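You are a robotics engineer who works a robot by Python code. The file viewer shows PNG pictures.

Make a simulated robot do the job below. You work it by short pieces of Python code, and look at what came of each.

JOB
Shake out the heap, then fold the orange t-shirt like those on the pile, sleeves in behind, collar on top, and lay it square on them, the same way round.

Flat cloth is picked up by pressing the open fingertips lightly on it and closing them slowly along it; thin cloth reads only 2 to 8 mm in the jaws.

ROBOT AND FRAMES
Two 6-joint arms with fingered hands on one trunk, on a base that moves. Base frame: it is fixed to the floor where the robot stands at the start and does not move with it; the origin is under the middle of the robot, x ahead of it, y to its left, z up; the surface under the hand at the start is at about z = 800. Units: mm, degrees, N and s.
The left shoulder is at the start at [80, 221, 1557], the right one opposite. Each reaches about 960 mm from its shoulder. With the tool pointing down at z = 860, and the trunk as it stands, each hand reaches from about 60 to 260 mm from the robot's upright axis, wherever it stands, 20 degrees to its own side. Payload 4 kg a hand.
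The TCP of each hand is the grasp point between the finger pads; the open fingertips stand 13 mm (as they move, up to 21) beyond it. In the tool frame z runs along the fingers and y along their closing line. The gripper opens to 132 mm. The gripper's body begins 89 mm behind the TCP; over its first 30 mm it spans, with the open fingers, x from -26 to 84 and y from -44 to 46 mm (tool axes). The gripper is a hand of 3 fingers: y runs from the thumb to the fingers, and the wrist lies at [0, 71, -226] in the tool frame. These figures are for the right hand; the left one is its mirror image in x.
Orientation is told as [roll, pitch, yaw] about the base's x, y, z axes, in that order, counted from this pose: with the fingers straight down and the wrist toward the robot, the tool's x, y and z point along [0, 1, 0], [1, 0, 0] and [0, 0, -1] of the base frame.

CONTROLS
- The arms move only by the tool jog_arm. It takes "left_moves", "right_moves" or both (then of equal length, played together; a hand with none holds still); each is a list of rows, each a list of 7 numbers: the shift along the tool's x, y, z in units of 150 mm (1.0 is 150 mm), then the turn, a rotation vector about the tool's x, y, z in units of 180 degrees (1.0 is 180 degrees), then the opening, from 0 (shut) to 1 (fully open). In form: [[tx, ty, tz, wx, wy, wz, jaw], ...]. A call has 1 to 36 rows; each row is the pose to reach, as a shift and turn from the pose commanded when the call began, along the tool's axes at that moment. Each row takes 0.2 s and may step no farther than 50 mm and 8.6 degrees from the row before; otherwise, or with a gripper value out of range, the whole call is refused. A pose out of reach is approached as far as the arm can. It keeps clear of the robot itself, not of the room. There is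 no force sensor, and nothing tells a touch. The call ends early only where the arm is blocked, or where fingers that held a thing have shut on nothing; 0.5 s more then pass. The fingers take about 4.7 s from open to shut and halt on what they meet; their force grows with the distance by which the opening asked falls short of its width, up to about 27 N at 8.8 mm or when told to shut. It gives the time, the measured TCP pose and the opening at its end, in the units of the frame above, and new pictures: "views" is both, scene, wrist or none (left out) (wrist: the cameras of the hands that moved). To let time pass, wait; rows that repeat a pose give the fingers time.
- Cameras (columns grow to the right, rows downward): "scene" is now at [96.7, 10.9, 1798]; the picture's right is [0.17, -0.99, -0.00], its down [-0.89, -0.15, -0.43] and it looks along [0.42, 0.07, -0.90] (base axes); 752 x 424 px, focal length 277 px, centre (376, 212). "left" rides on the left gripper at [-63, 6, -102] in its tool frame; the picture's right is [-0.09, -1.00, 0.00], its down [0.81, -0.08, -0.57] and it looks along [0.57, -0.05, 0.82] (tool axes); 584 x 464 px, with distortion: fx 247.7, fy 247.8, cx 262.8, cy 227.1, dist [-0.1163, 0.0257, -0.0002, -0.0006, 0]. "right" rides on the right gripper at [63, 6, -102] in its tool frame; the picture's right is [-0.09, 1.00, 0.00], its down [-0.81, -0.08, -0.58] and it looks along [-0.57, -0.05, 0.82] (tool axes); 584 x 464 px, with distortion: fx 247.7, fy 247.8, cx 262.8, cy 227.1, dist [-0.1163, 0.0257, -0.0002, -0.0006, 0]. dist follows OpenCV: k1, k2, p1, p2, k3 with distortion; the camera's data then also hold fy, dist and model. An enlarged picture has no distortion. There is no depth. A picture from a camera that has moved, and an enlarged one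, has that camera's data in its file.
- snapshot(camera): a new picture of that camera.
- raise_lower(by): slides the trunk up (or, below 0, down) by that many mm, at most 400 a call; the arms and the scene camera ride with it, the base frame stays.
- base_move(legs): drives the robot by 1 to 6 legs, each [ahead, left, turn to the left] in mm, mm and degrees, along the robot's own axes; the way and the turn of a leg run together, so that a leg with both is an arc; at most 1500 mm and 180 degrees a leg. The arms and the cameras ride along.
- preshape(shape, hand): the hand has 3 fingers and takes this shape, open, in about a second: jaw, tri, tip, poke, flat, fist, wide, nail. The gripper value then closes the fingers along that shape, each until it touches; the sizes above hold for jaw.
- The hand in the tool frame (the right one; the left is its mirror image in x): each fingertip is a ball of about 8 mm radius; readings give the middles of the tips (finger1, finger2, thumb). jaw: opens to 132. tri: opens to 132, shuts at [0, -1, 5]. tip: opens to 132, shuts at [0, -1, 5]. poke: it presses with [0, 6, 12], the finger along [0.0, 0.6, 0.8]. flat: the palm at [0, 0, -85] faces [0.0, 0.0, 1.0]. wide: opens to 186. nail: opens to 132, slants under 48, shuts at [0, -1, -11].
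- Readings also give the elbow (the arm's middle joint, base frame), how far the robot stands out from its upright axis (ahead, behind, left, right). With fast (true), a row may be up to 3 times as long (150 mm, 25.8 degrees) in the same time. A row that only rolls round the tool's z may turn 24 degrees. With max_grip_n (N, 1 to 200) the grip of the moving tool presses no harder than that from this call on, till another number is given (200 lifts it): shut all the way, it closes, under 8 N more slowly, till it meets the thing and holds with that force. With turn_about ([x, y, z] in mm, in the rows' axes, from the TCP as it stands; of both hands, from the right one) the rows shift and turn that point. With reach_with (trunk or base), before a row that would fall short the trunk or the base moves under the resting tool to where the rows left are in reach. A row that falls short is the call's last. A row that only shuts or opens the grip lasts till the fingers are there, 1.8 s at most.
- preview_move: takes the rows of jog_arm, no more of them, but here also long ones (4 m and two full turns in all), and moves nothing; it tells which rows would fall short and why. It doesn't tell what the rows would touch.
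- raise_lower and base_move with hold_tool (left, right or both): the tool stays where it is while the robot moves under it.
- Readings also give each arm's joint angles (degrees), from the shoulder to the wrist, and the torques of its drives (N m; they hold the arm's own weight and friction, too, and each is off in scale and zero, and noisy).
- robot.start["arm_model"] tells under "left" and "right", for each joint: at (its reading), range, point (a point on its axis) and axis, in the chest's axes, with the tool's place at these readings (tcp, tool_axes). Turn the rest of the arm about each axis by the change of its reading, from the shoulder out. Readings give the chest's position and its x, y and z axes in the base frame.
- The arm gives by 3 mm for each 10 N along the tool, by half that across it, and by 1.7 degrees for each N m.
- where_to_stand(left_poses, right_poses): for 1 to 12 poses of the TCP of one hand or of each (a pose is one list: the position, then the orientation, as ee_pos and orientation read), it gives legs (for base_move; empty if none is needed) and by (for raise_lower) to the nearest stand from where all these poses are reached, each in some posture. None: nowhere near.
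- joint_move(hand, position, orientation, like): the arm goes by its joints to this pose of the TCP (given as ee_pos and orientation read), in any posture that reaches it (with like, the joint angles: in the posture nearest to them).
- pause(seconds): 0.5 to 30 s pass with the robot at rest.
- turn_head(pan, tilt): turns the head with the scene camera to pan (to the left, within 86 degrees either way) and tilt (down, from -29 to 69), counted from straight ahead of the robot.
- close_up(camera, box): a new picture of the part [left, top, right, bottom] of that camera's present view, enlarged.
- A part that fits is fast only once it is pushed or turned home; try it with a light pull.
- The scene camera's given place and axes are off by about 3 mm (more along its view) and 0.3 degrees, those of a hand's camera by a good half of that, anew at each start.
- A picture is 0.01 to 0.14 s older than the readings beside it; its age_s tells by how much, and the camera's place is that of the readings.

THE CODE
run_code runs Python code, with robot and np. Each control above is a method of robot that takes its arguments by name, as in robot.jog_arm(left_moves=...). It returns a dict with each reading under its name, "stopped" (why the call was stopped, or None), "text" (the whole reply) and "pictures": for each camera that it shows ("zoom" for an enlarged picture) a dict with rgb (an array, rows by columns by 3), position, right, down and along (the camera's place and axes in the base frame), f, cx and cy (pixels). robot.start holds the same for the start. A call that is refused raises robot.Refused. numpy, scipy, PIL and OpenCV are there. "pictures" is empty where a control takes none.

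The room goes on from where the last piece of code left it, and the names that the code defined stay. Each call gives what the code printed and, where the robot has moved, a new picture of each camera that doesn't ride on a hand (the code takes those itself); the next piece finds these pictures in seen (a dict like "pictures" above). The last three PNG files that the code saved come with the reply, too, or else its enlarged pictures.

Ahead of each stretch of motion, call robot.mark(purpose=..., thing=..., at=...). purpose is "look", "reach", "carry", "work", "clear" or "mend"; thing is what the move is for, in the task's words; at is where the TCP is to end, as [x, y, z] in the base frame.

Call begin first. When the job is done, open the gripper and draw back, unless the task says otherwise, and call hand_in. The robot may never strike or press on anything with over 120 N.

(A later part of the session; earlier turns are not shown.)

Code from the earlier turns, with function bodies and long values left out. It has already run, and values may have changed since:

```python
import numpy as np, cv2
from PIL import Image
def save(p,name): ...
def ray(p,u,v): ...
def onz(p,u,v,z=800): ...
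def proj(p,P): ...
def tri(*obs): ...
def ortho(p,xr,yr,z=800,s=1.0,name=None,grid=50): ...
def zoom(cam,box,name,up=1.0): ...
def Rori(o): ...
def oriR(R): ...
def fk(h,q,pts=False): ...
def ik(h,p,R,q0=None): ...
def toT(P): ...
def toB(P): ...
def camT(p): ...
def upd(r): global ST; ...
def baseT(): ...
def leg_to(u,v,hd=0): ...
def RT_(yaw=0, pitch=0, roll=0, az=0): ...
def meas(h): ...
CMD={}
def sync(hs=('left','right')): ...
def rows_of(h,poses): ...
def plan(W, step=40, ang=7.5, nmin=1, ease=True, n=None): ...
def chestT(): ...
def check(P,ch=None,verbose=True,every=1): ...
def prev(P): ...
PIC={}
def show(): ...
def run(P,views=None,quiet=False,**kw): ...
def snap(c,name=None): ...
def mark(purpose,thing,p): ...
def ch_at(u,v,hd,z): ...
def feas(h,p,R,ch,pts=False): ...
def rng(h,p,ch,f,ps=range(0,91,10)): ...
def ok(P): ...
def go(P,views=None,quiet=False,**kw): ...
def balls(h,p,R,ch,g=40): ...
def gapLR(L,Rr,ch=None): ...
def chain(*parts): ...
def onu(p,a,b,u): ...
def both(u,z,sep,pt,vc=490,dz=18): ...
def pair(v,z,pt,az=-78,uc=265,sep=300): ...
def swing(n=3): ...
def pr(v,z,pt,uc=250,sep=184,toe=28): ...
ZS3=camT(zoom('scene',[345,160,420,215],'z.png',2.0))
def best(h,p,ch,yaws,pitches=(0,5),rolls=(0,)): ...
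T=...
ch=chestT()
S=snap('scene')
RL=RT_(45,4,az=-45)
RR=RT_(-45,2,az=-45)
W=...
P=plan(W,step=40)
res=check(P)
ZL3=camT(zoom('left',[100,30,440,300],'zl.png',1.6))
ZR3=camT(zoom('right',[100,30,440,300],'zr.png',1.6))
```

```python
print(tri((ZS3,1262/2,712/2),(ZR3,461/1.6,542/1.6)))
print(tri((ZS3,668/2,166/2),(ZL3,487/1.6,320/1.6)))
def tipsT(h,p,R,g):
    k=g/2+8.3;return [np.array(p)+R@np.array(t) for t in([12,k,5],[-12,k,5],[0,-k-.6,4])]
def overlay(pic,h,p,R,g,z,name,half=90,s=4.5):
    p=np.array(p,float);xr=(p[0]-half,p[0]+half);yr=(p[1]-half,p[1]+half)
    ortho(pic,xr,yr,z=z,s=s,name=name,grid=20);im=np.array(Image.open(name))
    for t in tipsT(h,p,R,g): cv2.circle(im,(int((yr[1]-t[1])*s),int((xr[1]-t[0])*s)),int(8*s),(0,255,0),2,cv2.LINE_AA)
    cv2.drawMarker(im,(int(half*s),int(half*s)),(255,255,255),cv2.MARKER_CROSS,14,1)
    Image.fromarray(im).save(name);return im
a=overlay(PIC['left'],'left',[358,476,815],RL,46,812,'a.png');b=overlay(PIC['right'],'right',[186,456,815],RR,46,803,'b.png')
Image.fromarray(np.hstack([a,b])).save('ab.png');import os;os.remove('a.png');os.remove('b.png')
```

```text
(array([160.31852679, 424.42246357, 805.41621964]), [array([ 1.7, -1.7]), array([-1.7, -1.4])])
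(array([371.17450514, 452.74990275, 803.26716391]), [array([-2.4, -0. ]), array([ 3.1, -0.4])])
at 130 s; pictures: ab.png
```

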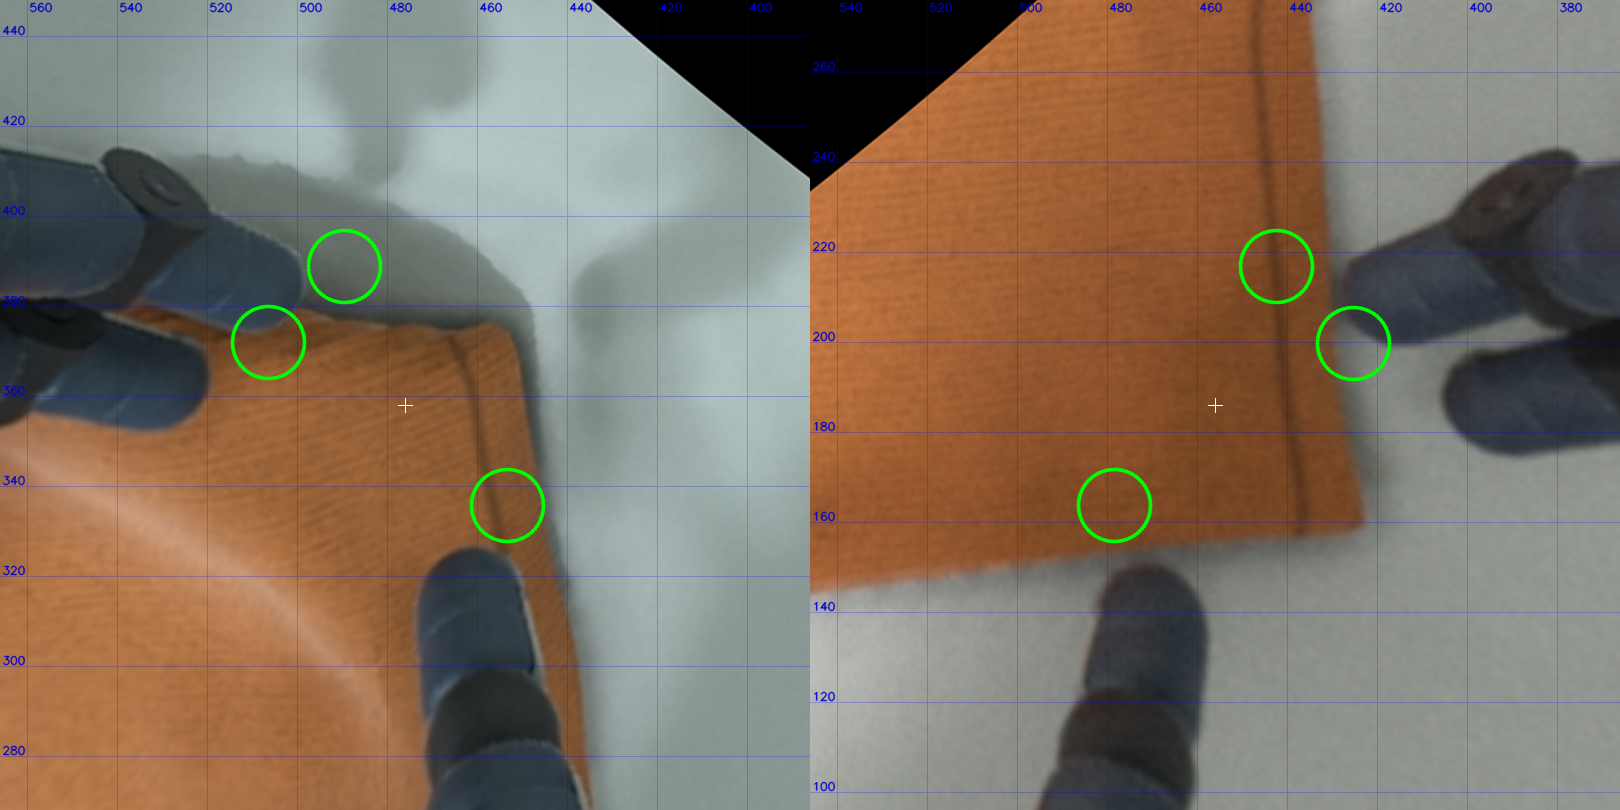

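```python
pL=np.array([358,474,813.]);pR=np.array([185,456,812.])
r=go(plan({'left':[(pL,RL,46)],'right':[(pR,RR,46)]},step=18),views='wrist')
def close2(D,g0,dg=5):
    gs=list(np.arange(g0-dg,0,-dg))+[0,0]
    return {h:[(np.array(p,float),R,float(g)) for g in gs] for h,(p,R) in D.items()}
def both_zoom(name='lr.png',box=[130,60,410,300],up=1.3):
    a=zoom('left',box,None);b=zoom('right',box,None)
    Image.fromarray(cv2.resize(np.hstack([a['rgb'],b['rgb']]),None,fx=up,fy=up,interpolation=cv2.INTER_CUBIC)).save(name);return camT(a),camT(b)
both_zoom('before.png')
dl=meas('left')[0][2]-pL[2];dr=meas('right')[0][2]-pR[2];print(dl,dr)
pL[2]+=np.clip(dl-3,-3,3);pR[2]+=np.clip(dr-3,-3,3);print(pL,pR)
r=go(close2({'left':(pL,RL),'right':(pR,RR)},46),views='wrist');both_zoom('after.png')
```

```text
left [358.1 474.7 816.7] cmd-meas [-0.1 -0.7 -3.7] gap 45.3 tips [[-11.9, 29.4, 5.0], [11.6, 30.3, 4.3], [-0.1, -31.8, 4.1]] q [-27.1, 25.1, 0.0, 47.3, 40.4, -79.4, 69.0] tq [-1.34, 11.85, -0.51, 4.16, 0.26, 0.0, -0.01]
right [184.1 457.2 815.8] cmd-meas [ 0.9 -1.2 -3.8] gap 45.3 tips [[12.7, 30.4, 5.3], [-11.6, 31.4, 5.0], [0.0, -30.8, 4.3]] q [-11.6, -9.3, 0.0, 91.0, 29.0, -107.2, 49.9] tq [-0.43, 3.87, 0.5, 3.91, -0.18, 0.37, -0.12]
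base [-127.5  626.3   -8.7] chest z 1506.2 t 131.2
3.7000000000000455 3.7999999999999545
[358.  474.  813.7] [185.  456.  812.8]
left [358.1 474.1 815.5] cmd-meas [-0.1 -0.1 -1.8] gap 9.3 tips [[-12.3, 4.5, 2.3], [12.7, 7.3, 2.3], [1.0, -4.7, 0.1]] q [-27.1, 25.0, 0.0, 47.2, 40.7, -79.4, 68.9] tq [-1.16, 12.66, -1.2, 4.96, 0.55, -0.11, 0.03]
right [184.2 456.6 813.8] cmd-meas [ 0.8 -0.6 -1. ] gap 9.3 tips [[12.7, 8.0, 3.4], [-12.2, 8.1, 3.8], [-0.3, -5.1, 0.2]] q [-11.9, -9.4, 0.0, 91.0, 28.6, -106.8, 50.1] tq [-0.12, 3.77, 0.32, 5.67, 0.25, -0.33, 0.0]
base [-127.5  626.3   -8.7] chest z 1505.9 t 134.8
at 135 s; pictures: scene, before.png, after.png
```

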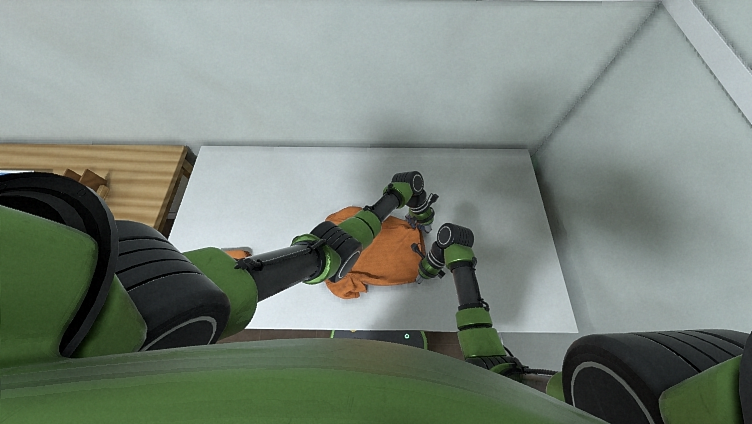

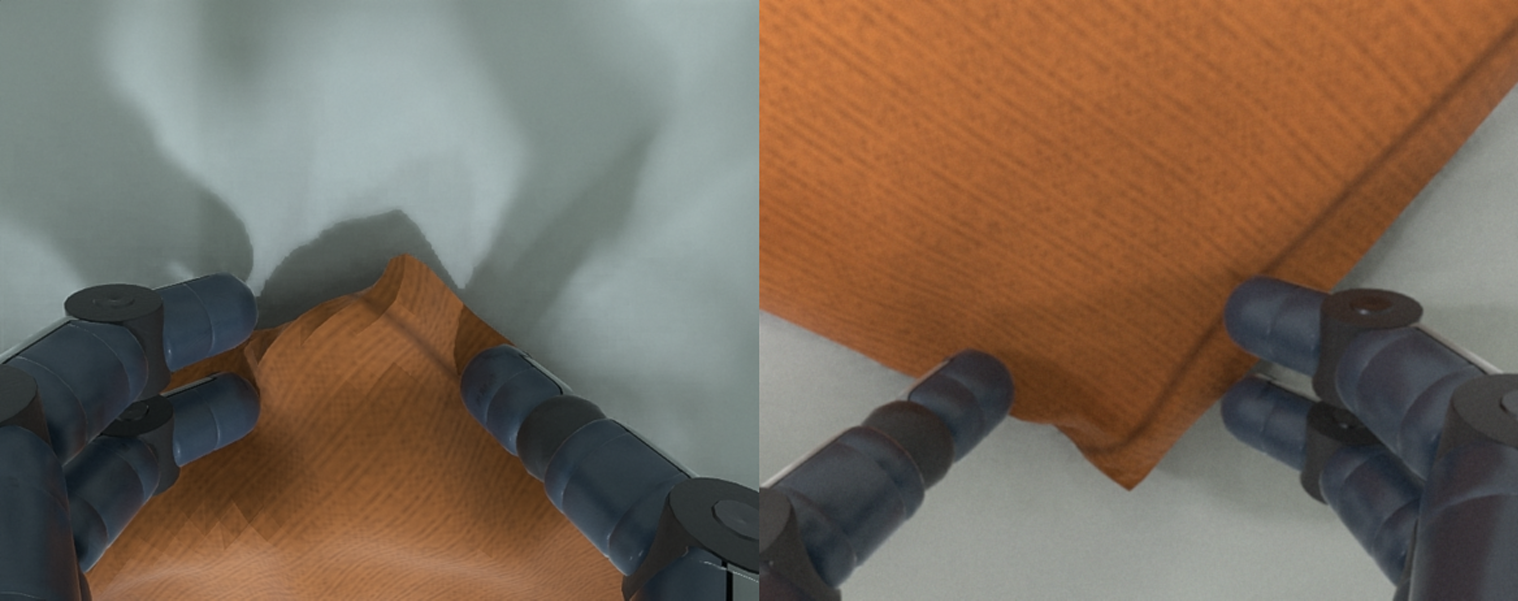

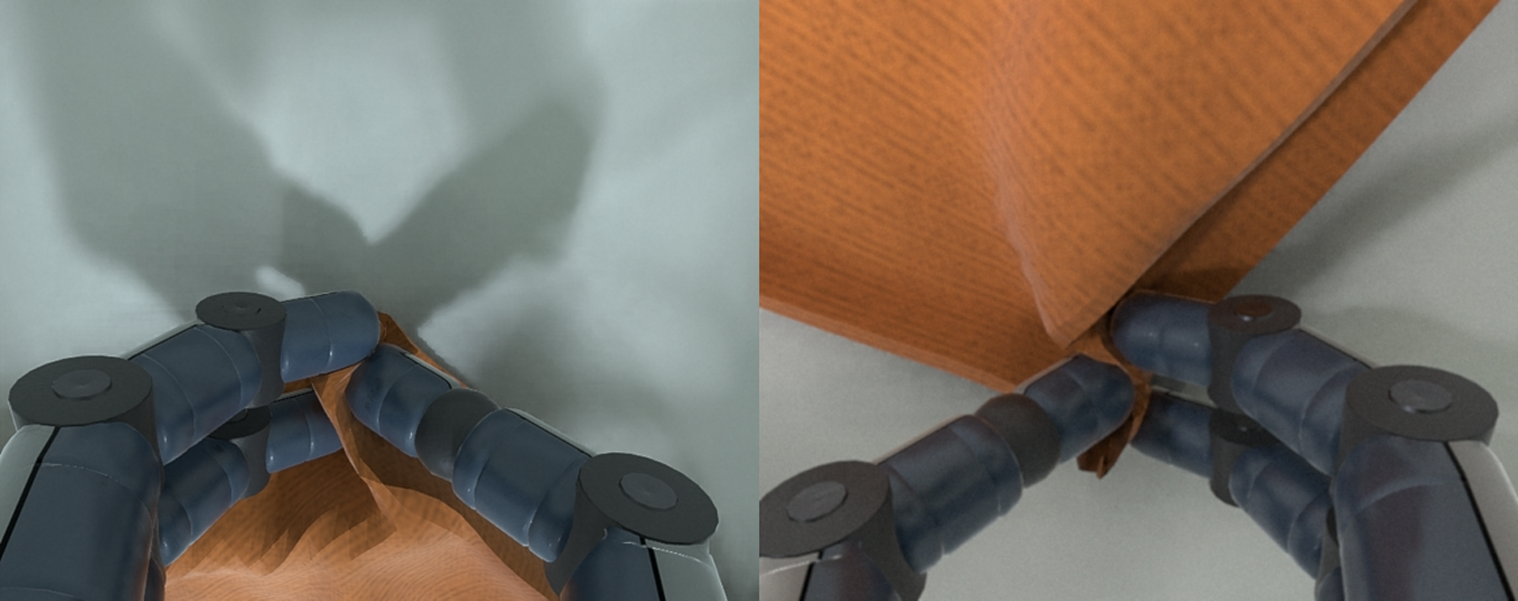

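```python
W={'left':[([368,482,865],RT_(42,8,az=-35),0),([392,498,925],RT_(38,16,az=-30),0)],
   'right':[([190,464,860],RT_(-45,10,az=-15),0),([212,480,915],RT_(-45,20,az=-10),0)]}
P=plan(W,step=26);res=check(P);print([gapLR(a,b)[0] for a,b in zip(P['left'],P['right'])])
mark('work','orange t-shirt (untuck the far hem corner)',[392,498,925])
r=go(P,views='wrist');save(PIC['left'],'l.png');save(PIC['right'],'r.png')
ZS2=camT(zoom('scene',[305,165,475,305],'z.png',2))
```

```text
left 6 errs [0, 0, 0, 0, 0, 0] q_end [-23, 16, 0, 79, 37, -94, 68]
right 6 errs [0, 0, 0, 0, 0, 0] q_end [-19, -17, 0, 115, 26, -102, 56]
[54, 59, 64, 67, 69, 70]
left [391.  499.  924.5] cmd-meas [ 1.  -1.   0.5] gap 8.4 tips [[-12.3, 4.5, 2.3], [12.1, 6.7, 3.4], [1.0, -4.7, 0.1]] q [-23.6, 15.4, 0.0, 80.1, 36.8, -94.3, 68.1] tq [-0.66, 13.72, -0.76, 7.79, 0.4, 0.11, 0.02]
right [211.7 480.5 915.7] cmd-meas [ 0.3 -0.5 -0.7] gap 8.1 tips [[12.7, 8.0, 3.4], [-12.2, 8.1, 3.8], [-0.3, -5.1, 0.2]] q [-19.5, -17.6, 0.0, 115.8, 25.9, -102.2, 56.5] tq [-0.84, 1.62, 0.55, 7.21, 0.27, -0.08, -0.04]
base [-127.5  626.3   -8.7] chest z 1505.8 t 136.6
at 137 s; pictures: scene, l.png, r.png, z.png
```

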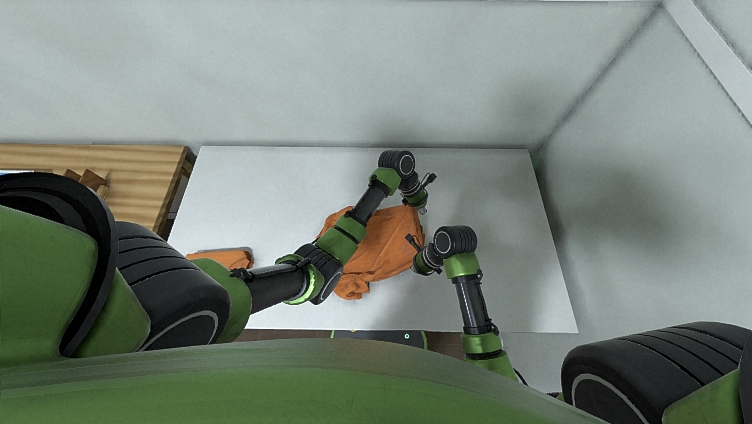

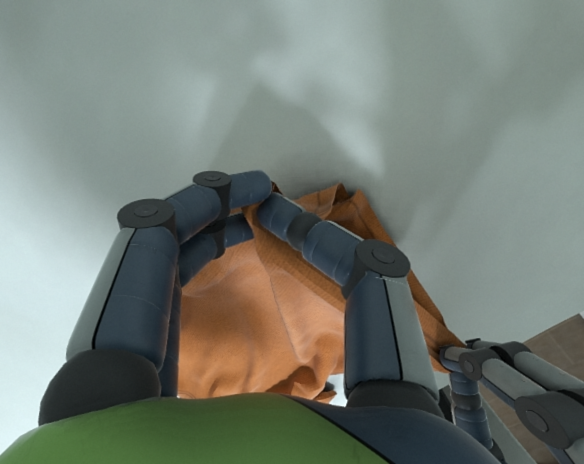

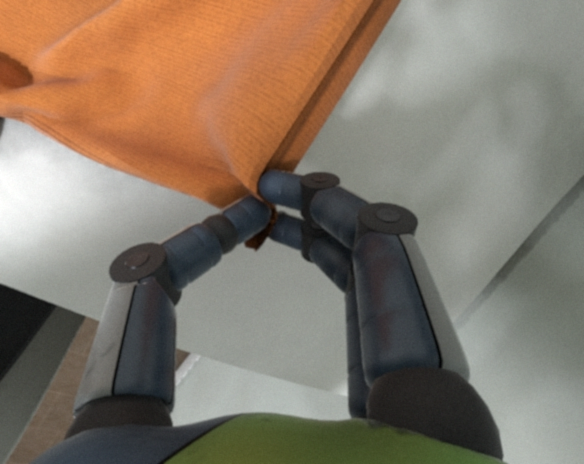

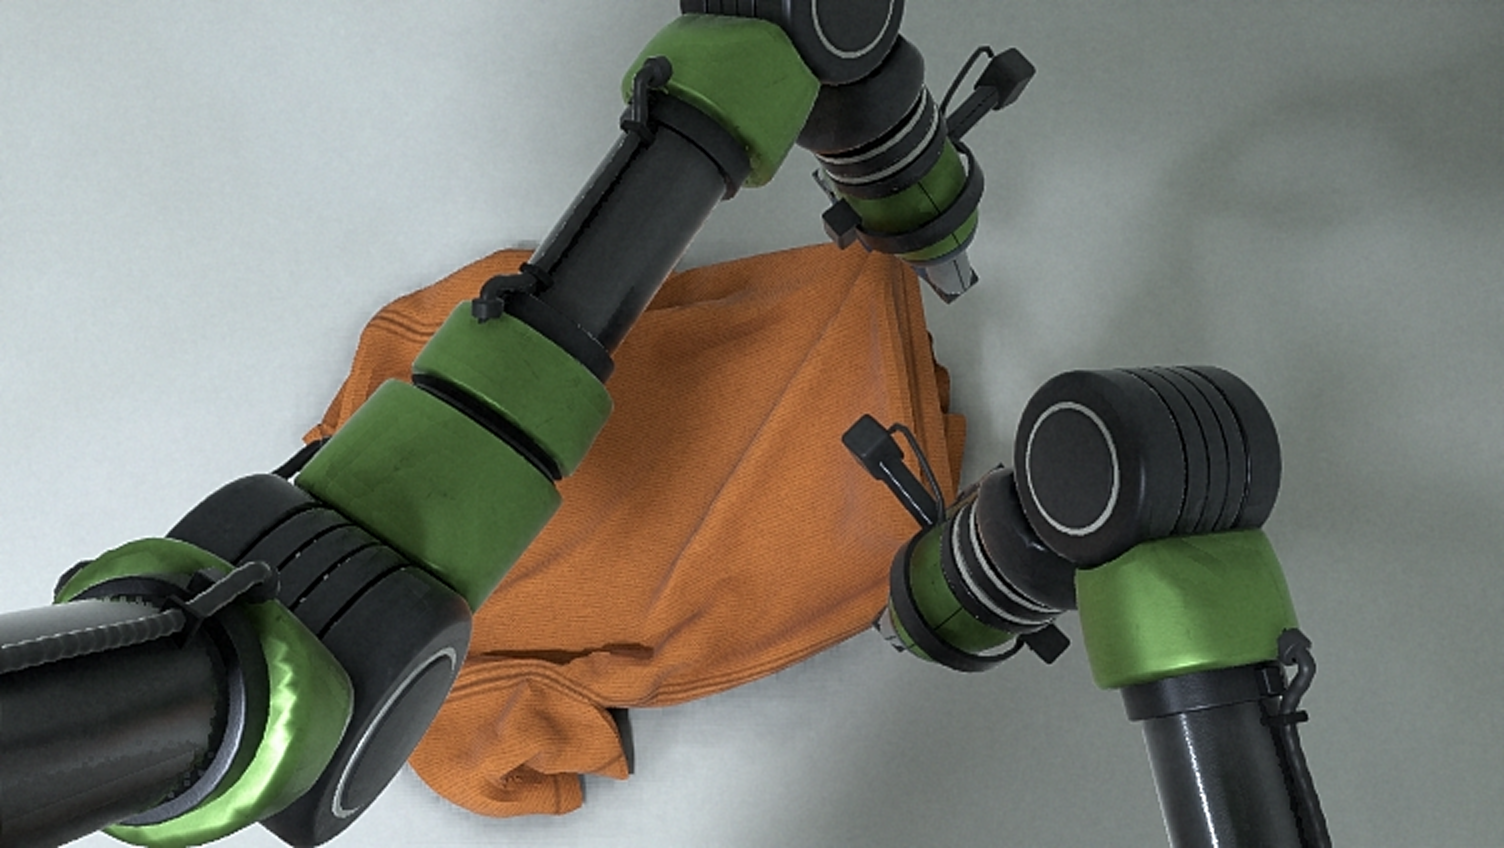

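```python
ZL3=camT(zoom('left',[235,150,435,310],'zl.png',2))
print([onz(PIC['left'],a,b,803).round() for a,b in ((341,185),(358,193),(300,198),(385,235))])
```

```text
[array([340., 459., 803.]), array([323., 453., 803.]), array([358., 495., 803.]), array([269., 460., 803.])]
at 137 s; pictures: zl.png
```

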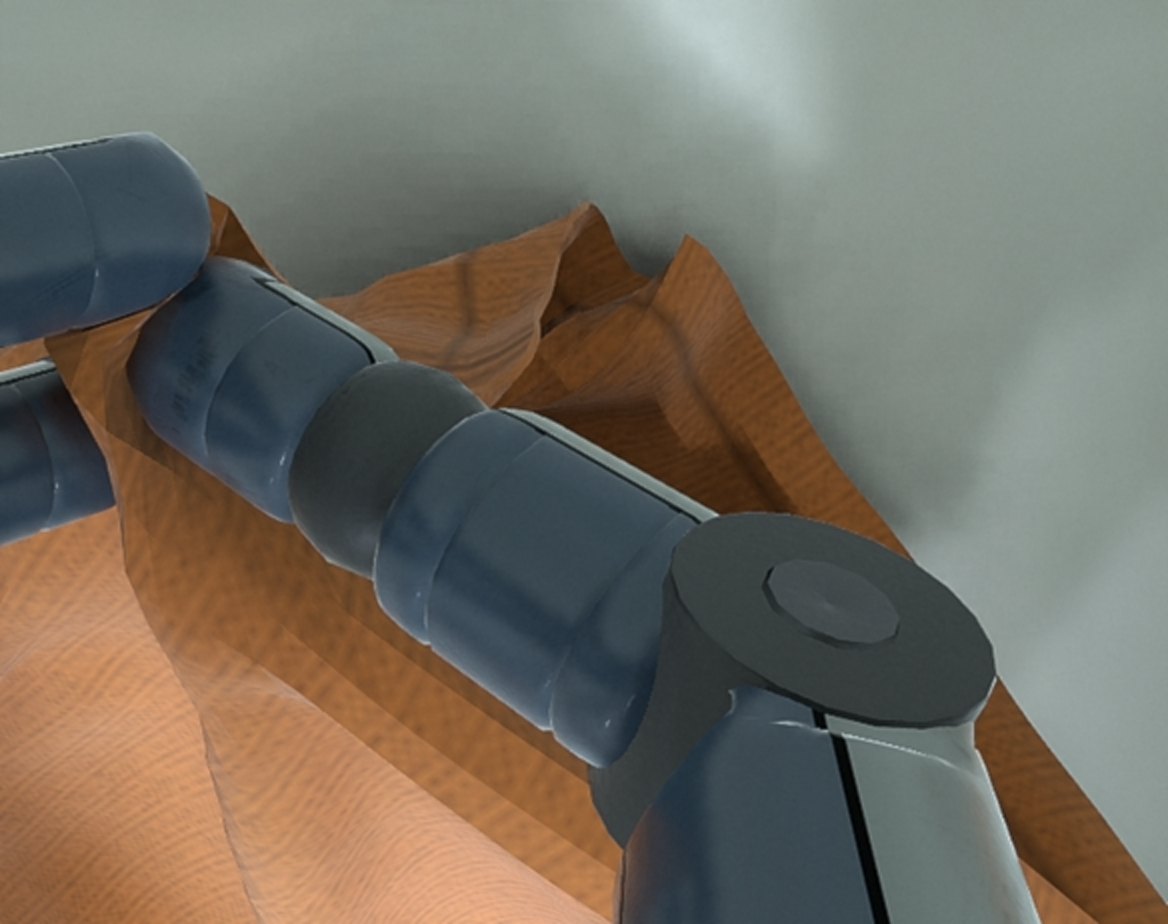

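```python
W={'left':[([428,512,955],RT_(38,20,az=-30),0),([425,500,905],RT_(38,16,az=-30),0),([360,484,865],RT_(42,10,az=-35),0),([288,470,828],RT_(45,5,az=-40),0)],
   'right':[([246,495,940],RT_(-45,24,az=-10),0),([243,484,895],RT_(-45,18,az=-10),0),([178,468,856],RT_(-45,12,az=-10),0),([106,454,824],RT_(-45,8,az=-10),0)]}
P=plan(W,step=26);res=check(P);print([gapLR(a,b)[0] for a,b in zip(P['left'],P['right'])])
mark('work','orange t-shirt (untuck the far hem corner)',[288,470,828])
r=go(P,views='wrist');save(PIC['left'],'l.png');save(PIC['right'],'r.png')
ZS2=camT(zoom('scene',[305,175,475,315],'z.png',2))
```

```text
left 12 errs [0, 0, 0, 0, 0, 0, 0, 0, 0, 0, 0, 0] q_end [-33, 13, 0, 67, 40, -81, 77]
right 12 errs [0, 0, 0, 0, 0, 0, 0, 0, 0, 0, 0, 0] q_end [-13, -25, 0, 105, 28, -100, 48]
[71, 72, 72, 70, 68, 68, 68, 68, 69, 69, 70, 70]
left [287.6 471.1 828. ] cmd-meas [ 0.4 -1.1  0. ] gap 8.4 tips [[-12.3, 4.5, 2.3], [12.1, 6.7, 3.4], [1.0, -4.7, 0.1]] q [-32.9, 12.3, 0.0, 68.3, 40.1, -80.8, 78.0] tq [-0.94, 11.45, -0.31, 7.28, 0.64, 0.1, -0.05]
right [106.3 454.7 824.4] cmd-meas [-0.3 -0.7 -0.4] gap 8.1 tips [[12.7, 8.0, 3.4], [-12.2, 8.1, 3.8], [-0.3, -5.1, 0.2]] q [-12.9, -25.2, 0.0, 105.7, 27.9, -99.5, 47.4] tq [-1.36, -1.59, 0.28, 5.9, 0.26, -0.33, 0.07]
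base [-127.5  626.3   -8.7] chest z 1505.8 t 139.9
at 140 s; pictures: scene, l.png, r.png, z.png
```

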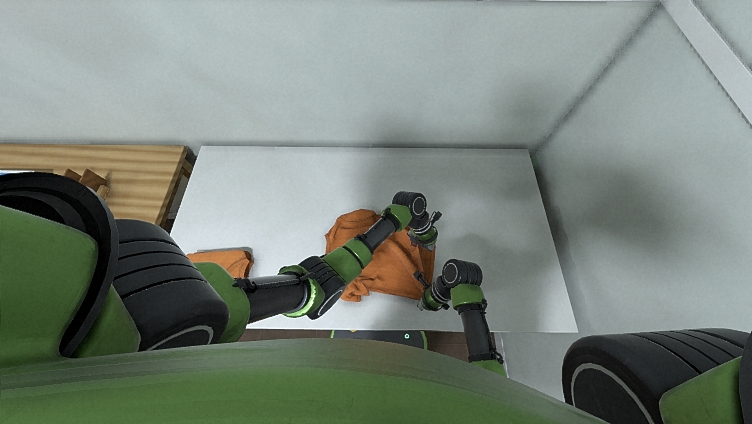

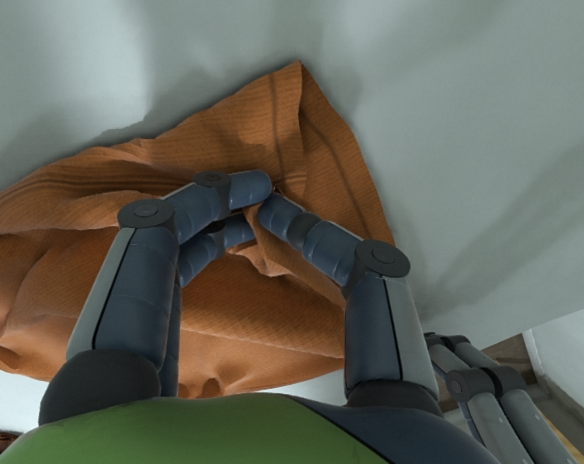

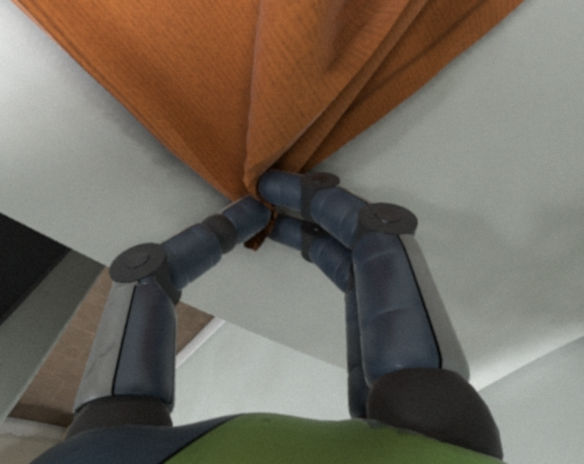

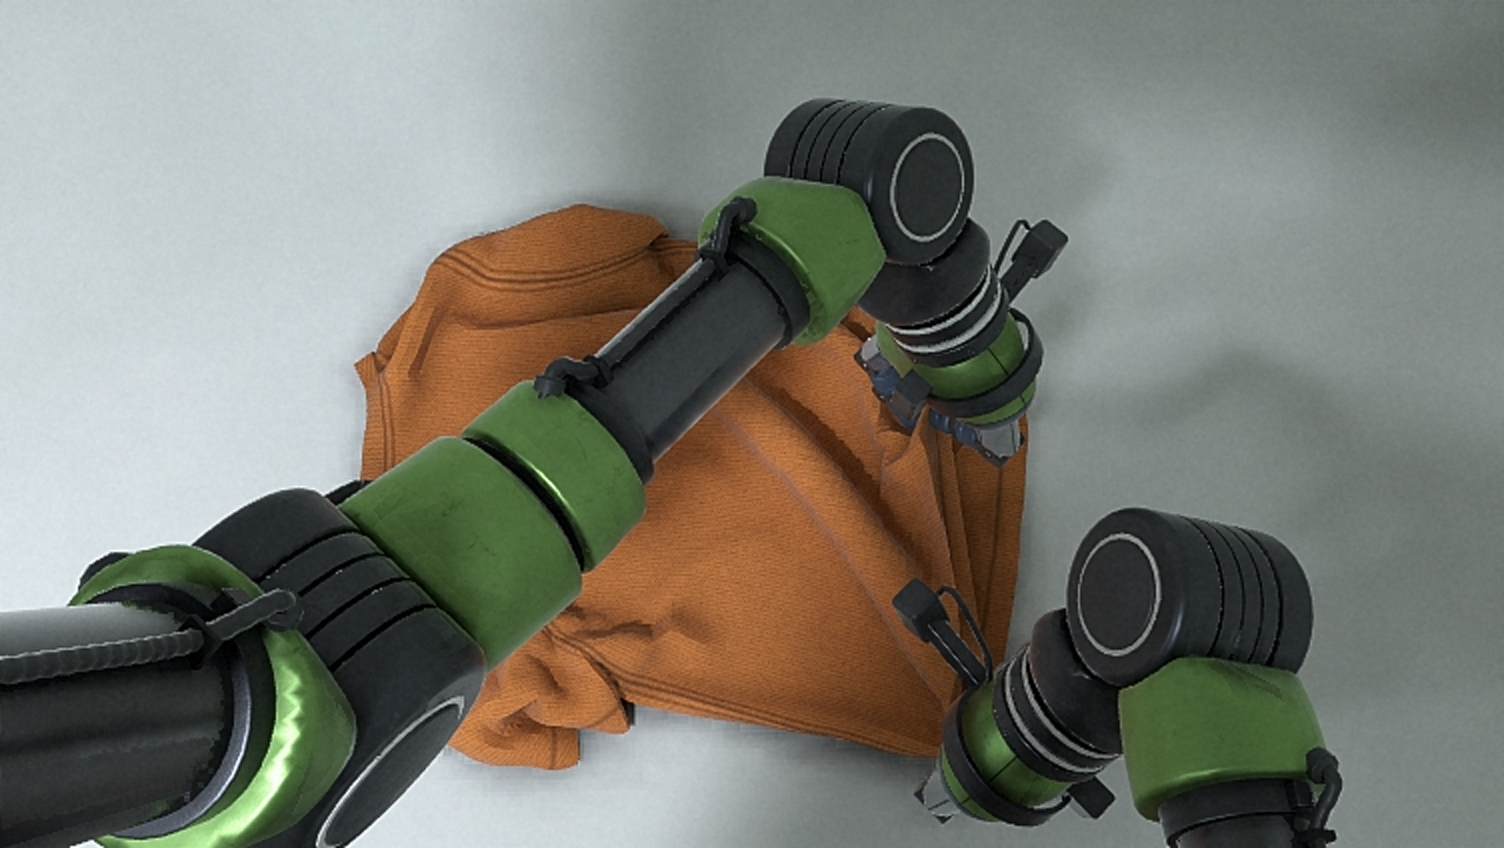

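```python
print([onz(PIC['left'],a,b,z).round() for a,b,z in ((300,62,803),(290,165,808),(60,182,808))])
pl,Rl,_=CMD['left']
P=chain({'left':[(pl+[-2,0,-2],Rl,14),(pl+[-6,0,0],Rl,28)]},lambda:plan({'left':[([285,472,858],RT_(42,6,az=-40),40),([308,470,868],RT_(35,6,az=-45),44)]},step=24))
mark('reach','orange t-shirt (far hem corner)',[310,465,815])
r=go(P,views='wrist');save(PIC['left'],'l.png')
ortho(PIC['left'],(220,400),(390,600),z=808,s=4.5,name='o.png',grid=20)
```

```text
[array([329., 416., 803.]), array([293., 449., 808.]), array([372., 556., 808.])]
left [307.6 470.2 868.3] cmd-meas [ 0.4 -0.2 -0.3] gap 43.8 tips [[-12.1, 29.1, 5.4], [12.3, 30.4, 4.8], [-0.1, -31.4, 4.2]] q [-31.2, 14.9, 0.0, 71.7, 38.9, -92.3, 72.0] tq [-1.03, 11.96, -1.16, 7.58, 0.51, -0.22, -0.04]
right [105.8 454.4 824. ] cmd-meas [ 0.2 -0.4  0. ] gap 8.1 tips [[12.7, 8.0, 3.4], [-12.2, 8.1, 3.8], [-0.3, -5.1, 0.2]] q [-12.9, -25.3, 0.0, 105.7, 27.8, -99.5, 47.4] tq [-0.32, -1.13, 0.49, 6.65, 0.29, -0.16, -0.15]
base [-127.4  626.2   -8.7] chest z 1505.8 t 141.4
at 141 s; pictures: scene, l.png, o.png
```

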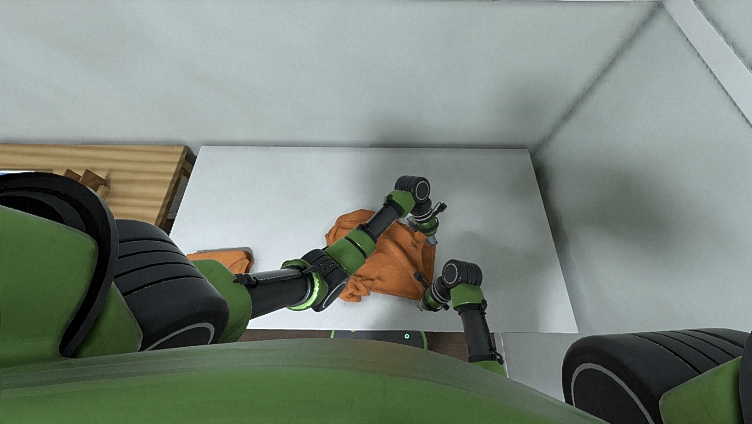

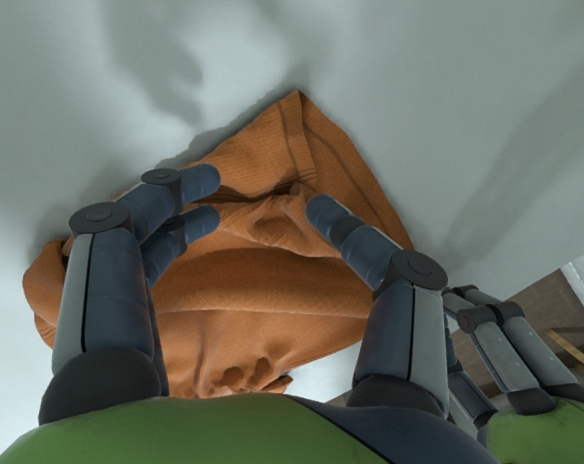

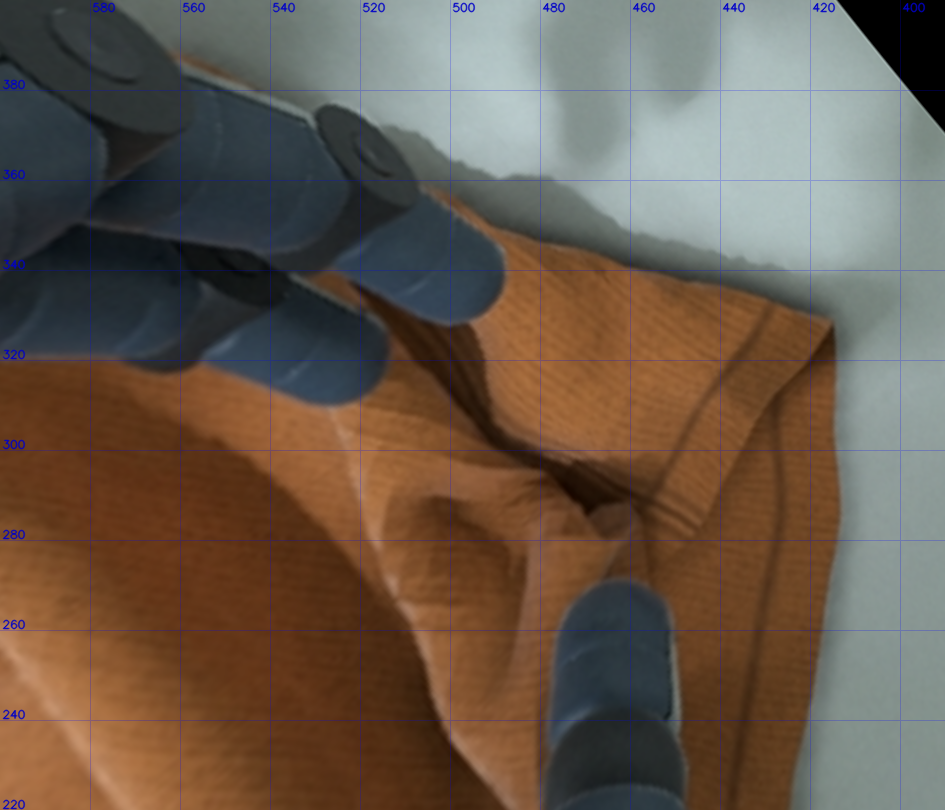

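```python
LA=camT(zoom('left',[200,70,400,260],'a.png',1.6))
RL=RT_(50,4,az=-40)
r=go(plan({'left':[([299,455,838],RL,38)]},step=18),views='wrist')
LB=camT(zoom('left',[180,70,400,280],'b.png',1.6))
```

```text
left [298.5 455.6 837.7] cmd-meas [ 0.5 -0.6  0.3] gap 36.9 tips [[-12.9, 26.5, 5.5], [11.8, 26.9, 4.7], [-0.6, -28.3, 3.5]] q [-33.3, 14.9, 0.0, 66.3, 40.7, -79.0, 83.2] tq [-0.45, 12.78, -0.63, 6.84, 0.65, -0.08, 0.03]
right [105.7 454.4 824. ] cmd-meas [ 0.3 -0.4  0. ] gap 8.1 tips [[12.7, 8.0, 3.4], [-12.2, 8.1, 3.8], [-0.3, -5.1, 0.2]] q [-12.9, -25.3, 0.0, 105.7, 27.8, -99.5, 47.4] tq [-0.5, -0.68, 0.55, 6.19, 0.39, -0.25, -0.07]
base [-127.5  626.3   -8.7] chest z 1505.7 t 142.6
at 143 s; pictures: scene, a.png, b.png
```

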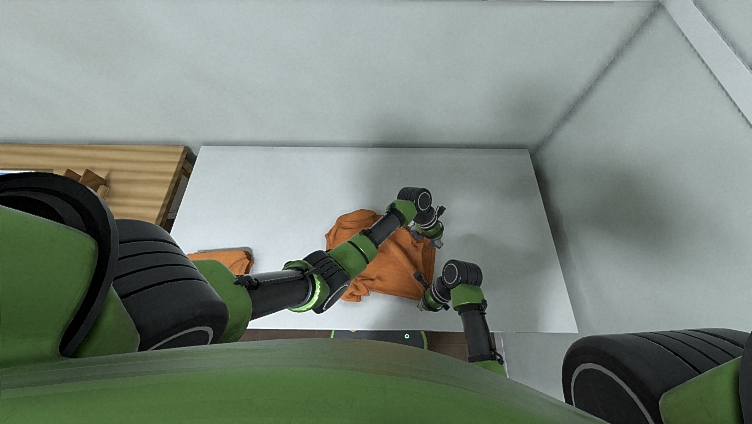

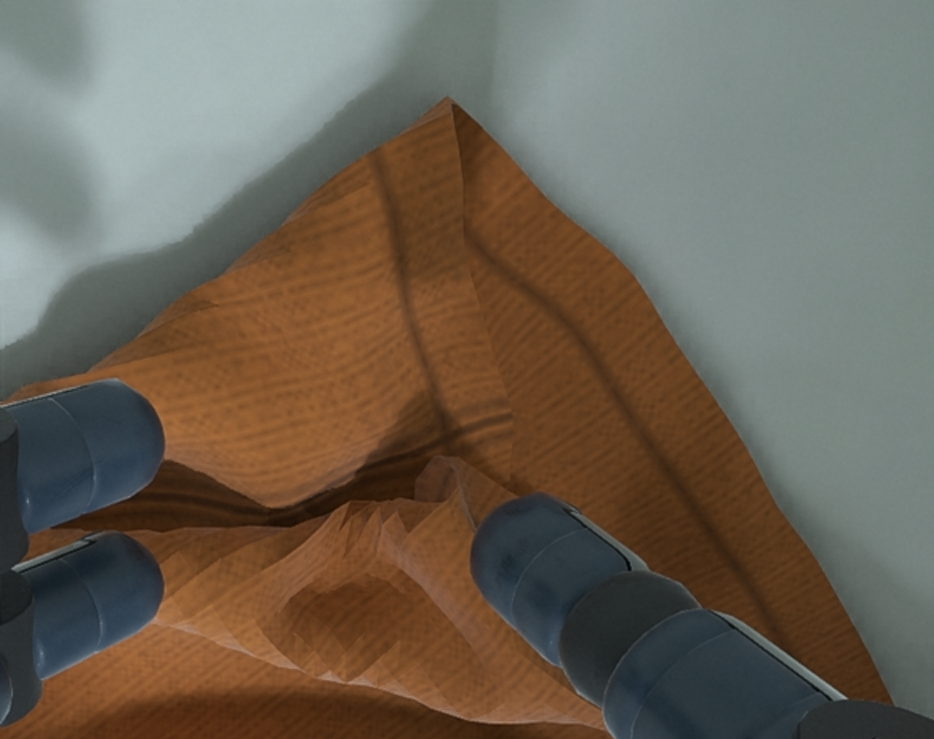

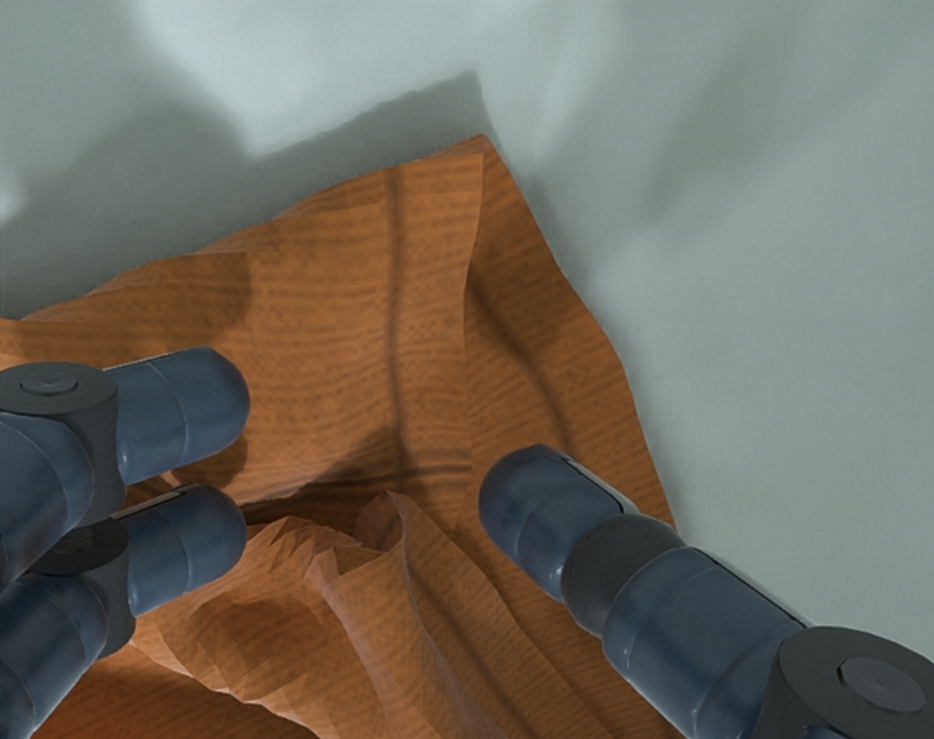

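```python
for n,a,b in (('seam end',(511,415),(471,467)),('corner',(449,98),(483,135)),('hemline x edge',(465,235),(469,258)),('ruck top',(445,458),(392,492)),('ruck2',(350,502),(290,518))):
    print(n,tri((LA,a[0]/1.6,a[1]/1.6),(LB,b[0]/1.6,b[1]/1.6)))
for z in (806,815): print([onz(LB,a/1.6,b/1.6,z).round() for a,b in ((465,330),(392,300),(250,330),(250,480))])
```

```text
seam end (array([278.91814781, 445.45489664, 799.17312823]), [array([ 1.4, -0.5]), array([-1.4,  0.2])])
corner (array([327.10773078, 413.64980595, 796.63007902]), [array([ 0.5, -0.2]), array([-0.5,  0.2])])
hemline x edge (array([298.88135762, 426.21573839, 738.77219351]), [array([ 1.8, -1. ]), array([-1.9,  0.5])])
ruck top (array([282.68397123, 461.07423646, 798.28832841]), [array([ 0.2, -0. ]), array([-0.2,  0.1])])
ruck2 (array([293.55976408, 478.26373478, 807.37317218]), [array([ 1.7, -0.1]), array([-1.8, -0.2])])
[array([304., 432., 806.]), array([316., 439., 806.]), array([325., 462., 806.]), array([303., 480., 806.])]
[array([307., 431., 815.]), array([318., 438., 815.]), array([327., 459., 815.]), array([306., 476., 815.])]
at 143 s; pictures: none, as the robot has not moved
```

```python
pL=np.array([304,465,815.])
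r=go(plan({'left':[([303,463,828],RL,38),(pL,RL,38)]},step=12))
dl=meas('left')[0][2]-pL[2];pL[2]+=np.clip(dl-2.5,-3,3);print(dl,pL)
P=chain(close2({'left':(pL,RL)},38),lambda:plan({'left':[([318,462,852],RT_(45,6,az=-40),0)]},step=16))
mark('work','orange t-shirt (pull the hem straight)',[372,455,830])
r=go(P,views='wrist');LB=camT(zoom('left',[150,70,430,320],'b.png',1.8))
```

```text
left [303.6 465.7 816.8] cmd-meas [ 0.4 -0.7 -1.8] gap 37.8 tips [[-12.9, 26.5, 5.5], [11.8, 26.9, 4.7], [-0.6, -28.3, 3.5]] q [-31.9, 15.7, 0.0, 61.5, 41.2, -76.8, 79.6] tq [-0.72, 11.5, -0.75, 5.86, 0.39, 0.18, -0.06]
right [105.3 454.5 824.1] cmd-meas [ 0.7 -0.5 -0.1] gap 8.1 tips [[12.7, 8.0, 3.4], [-12.2, 8.1, 3.8], [-0.3, -5.1, 0.2]] q [-12.9, -25.3, 0.0, 105.6, 27.8, -99.5, 47.4] tq [-0.09, -0.57, 0.47, 5.89, 0.33, -0.21, -0.11]
base [-127.5  626.3   -8.7] chest z 1506.0 t 143.7
1.7999999999999545 [304.  465.  814.3]
left [317.4 462.6 851.6] cmd-meas [ 0.6 -0.6  0.4] gap 9.3 tips [[-11.7, 6.4, 2.7], [12.1, 5.5, 1.2], [-1.2, -6.0, -0.3]] q [-31.2, 15.7, 0.0, 67.6, 39.9, -83.5, 77.9] tq [0.0, 13.67, -1.14, 7.08, 0.61, -0.07, -0.05]
right [105.6 454.3 824.1] cmd-meas [ 0.4 -0.3 -0.1] gap 8.1 tips [[12.7, 8.0, 3.4], [-12.2, 8.1, 3.8], [-0.3, -5.1, 0.2]] q [-12.9, -25.3, 0.0, 105.7, 27.8, -99.5, 47.4] tq [-0.49, -1.23, 0.74, 6.17, 0.36, -0.28, -0.1]
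base [-127.5  626.3   -8.7] chest z 1505.8 t 146.9
at 147 s; pictures: scene, b.png
```

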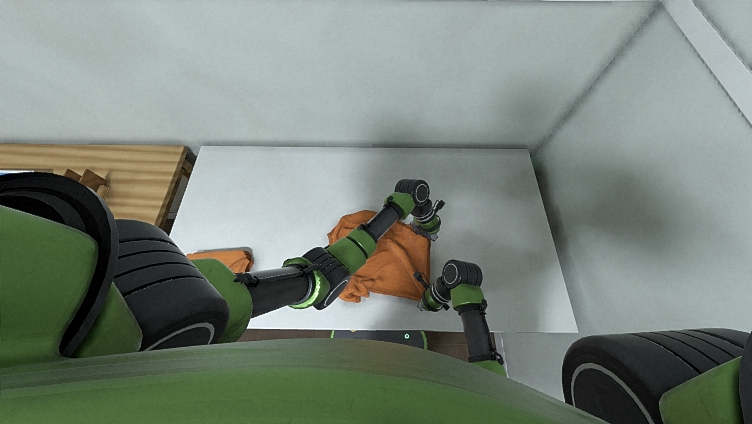

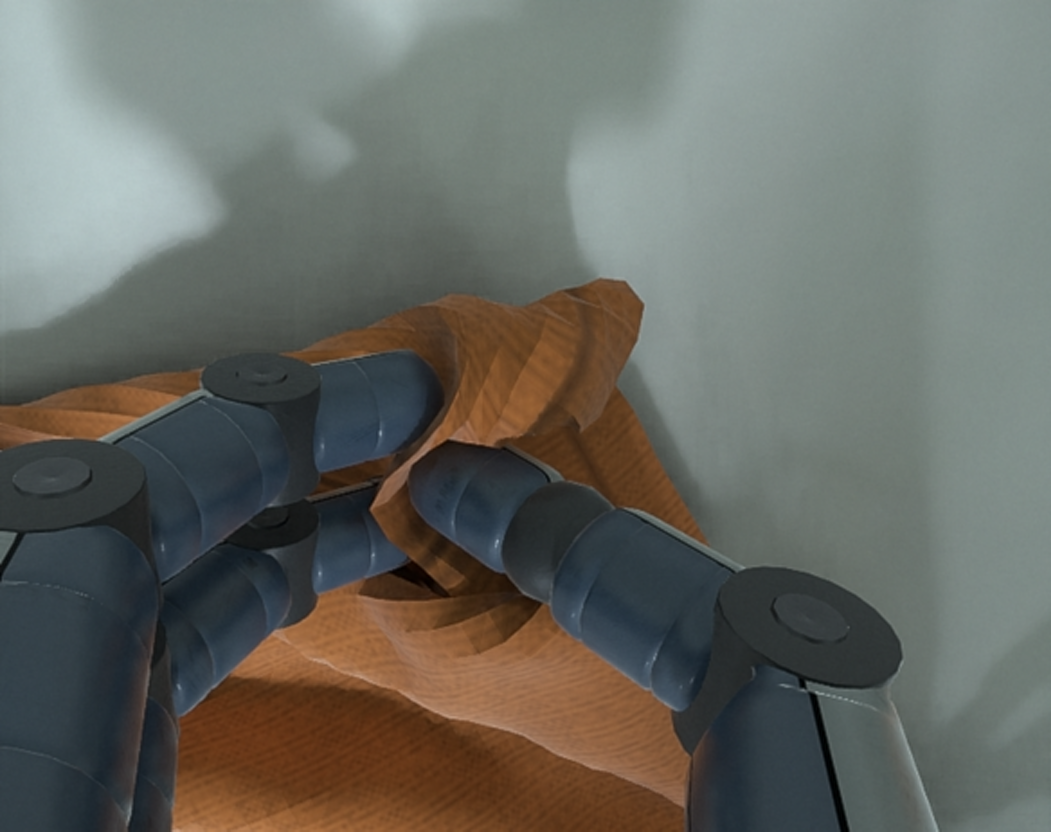

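```python
W={'left':[([352,460,868],RT_(40,12,az=-35),0),([382,455,850],RT_(36,16,az=-35),0)],
   'right':[([108,452,845],RT_(-45,10,az=-10),0),([112,448,840],RT_(-45,10,az=-10),0)]}
P=plan(W,step=18);check(P)
r=go(P,views='wrist');save(PIC['left'],'l.png');save(PIC['right'],'r.png')
ZS2=camT(zoom('scene',[305,175,475,315],'z.png',2))
```

```text
left 5 errs [0, 0, 0, 0, 0] q_end [-28, 22, 0, 58, 38, -80, 60]
right 5 errs [0, 0, 0, 0, 0] q_end [-12, -26, 0, 109, 27, -101, 47]
left [381.2 455.2 849.9] cmd-meas [ 0.8 -0.2  0.1] gap 9.0 tips [[-11.7, 6.4, 2.7], [12.1, 5.5, 1.2], [-1.2, -6.0, -0.3]] q [-28.0, 20.8, 0.0, 59.6, 37.9, -80.7, 60.8] tq [-0.62, 14.83, -0.04, 7.57, 0.6, 0.1, 0.01]
right [111.7 448.4 840.5] cmd-meas [ 0.3 -0.4 -0.5] gap 8.1 tips [[12.7, 8.0, 3.4], [-12.2, 8.1, 3.8], [-0.3, -5.1, 0.2]] q [-11.6, -26.2, 0.0, 109.2, 27.1, -100.8, 46.6] tq [-0.83, -0.53, 0.42, 6.58, 0.35, -0.21, -0.08]
base [-127.5  626.3   -8.7] chest z 1505.8 t 149.4
at 149 s; pictures: scene, l.png, r.png, z.png
```

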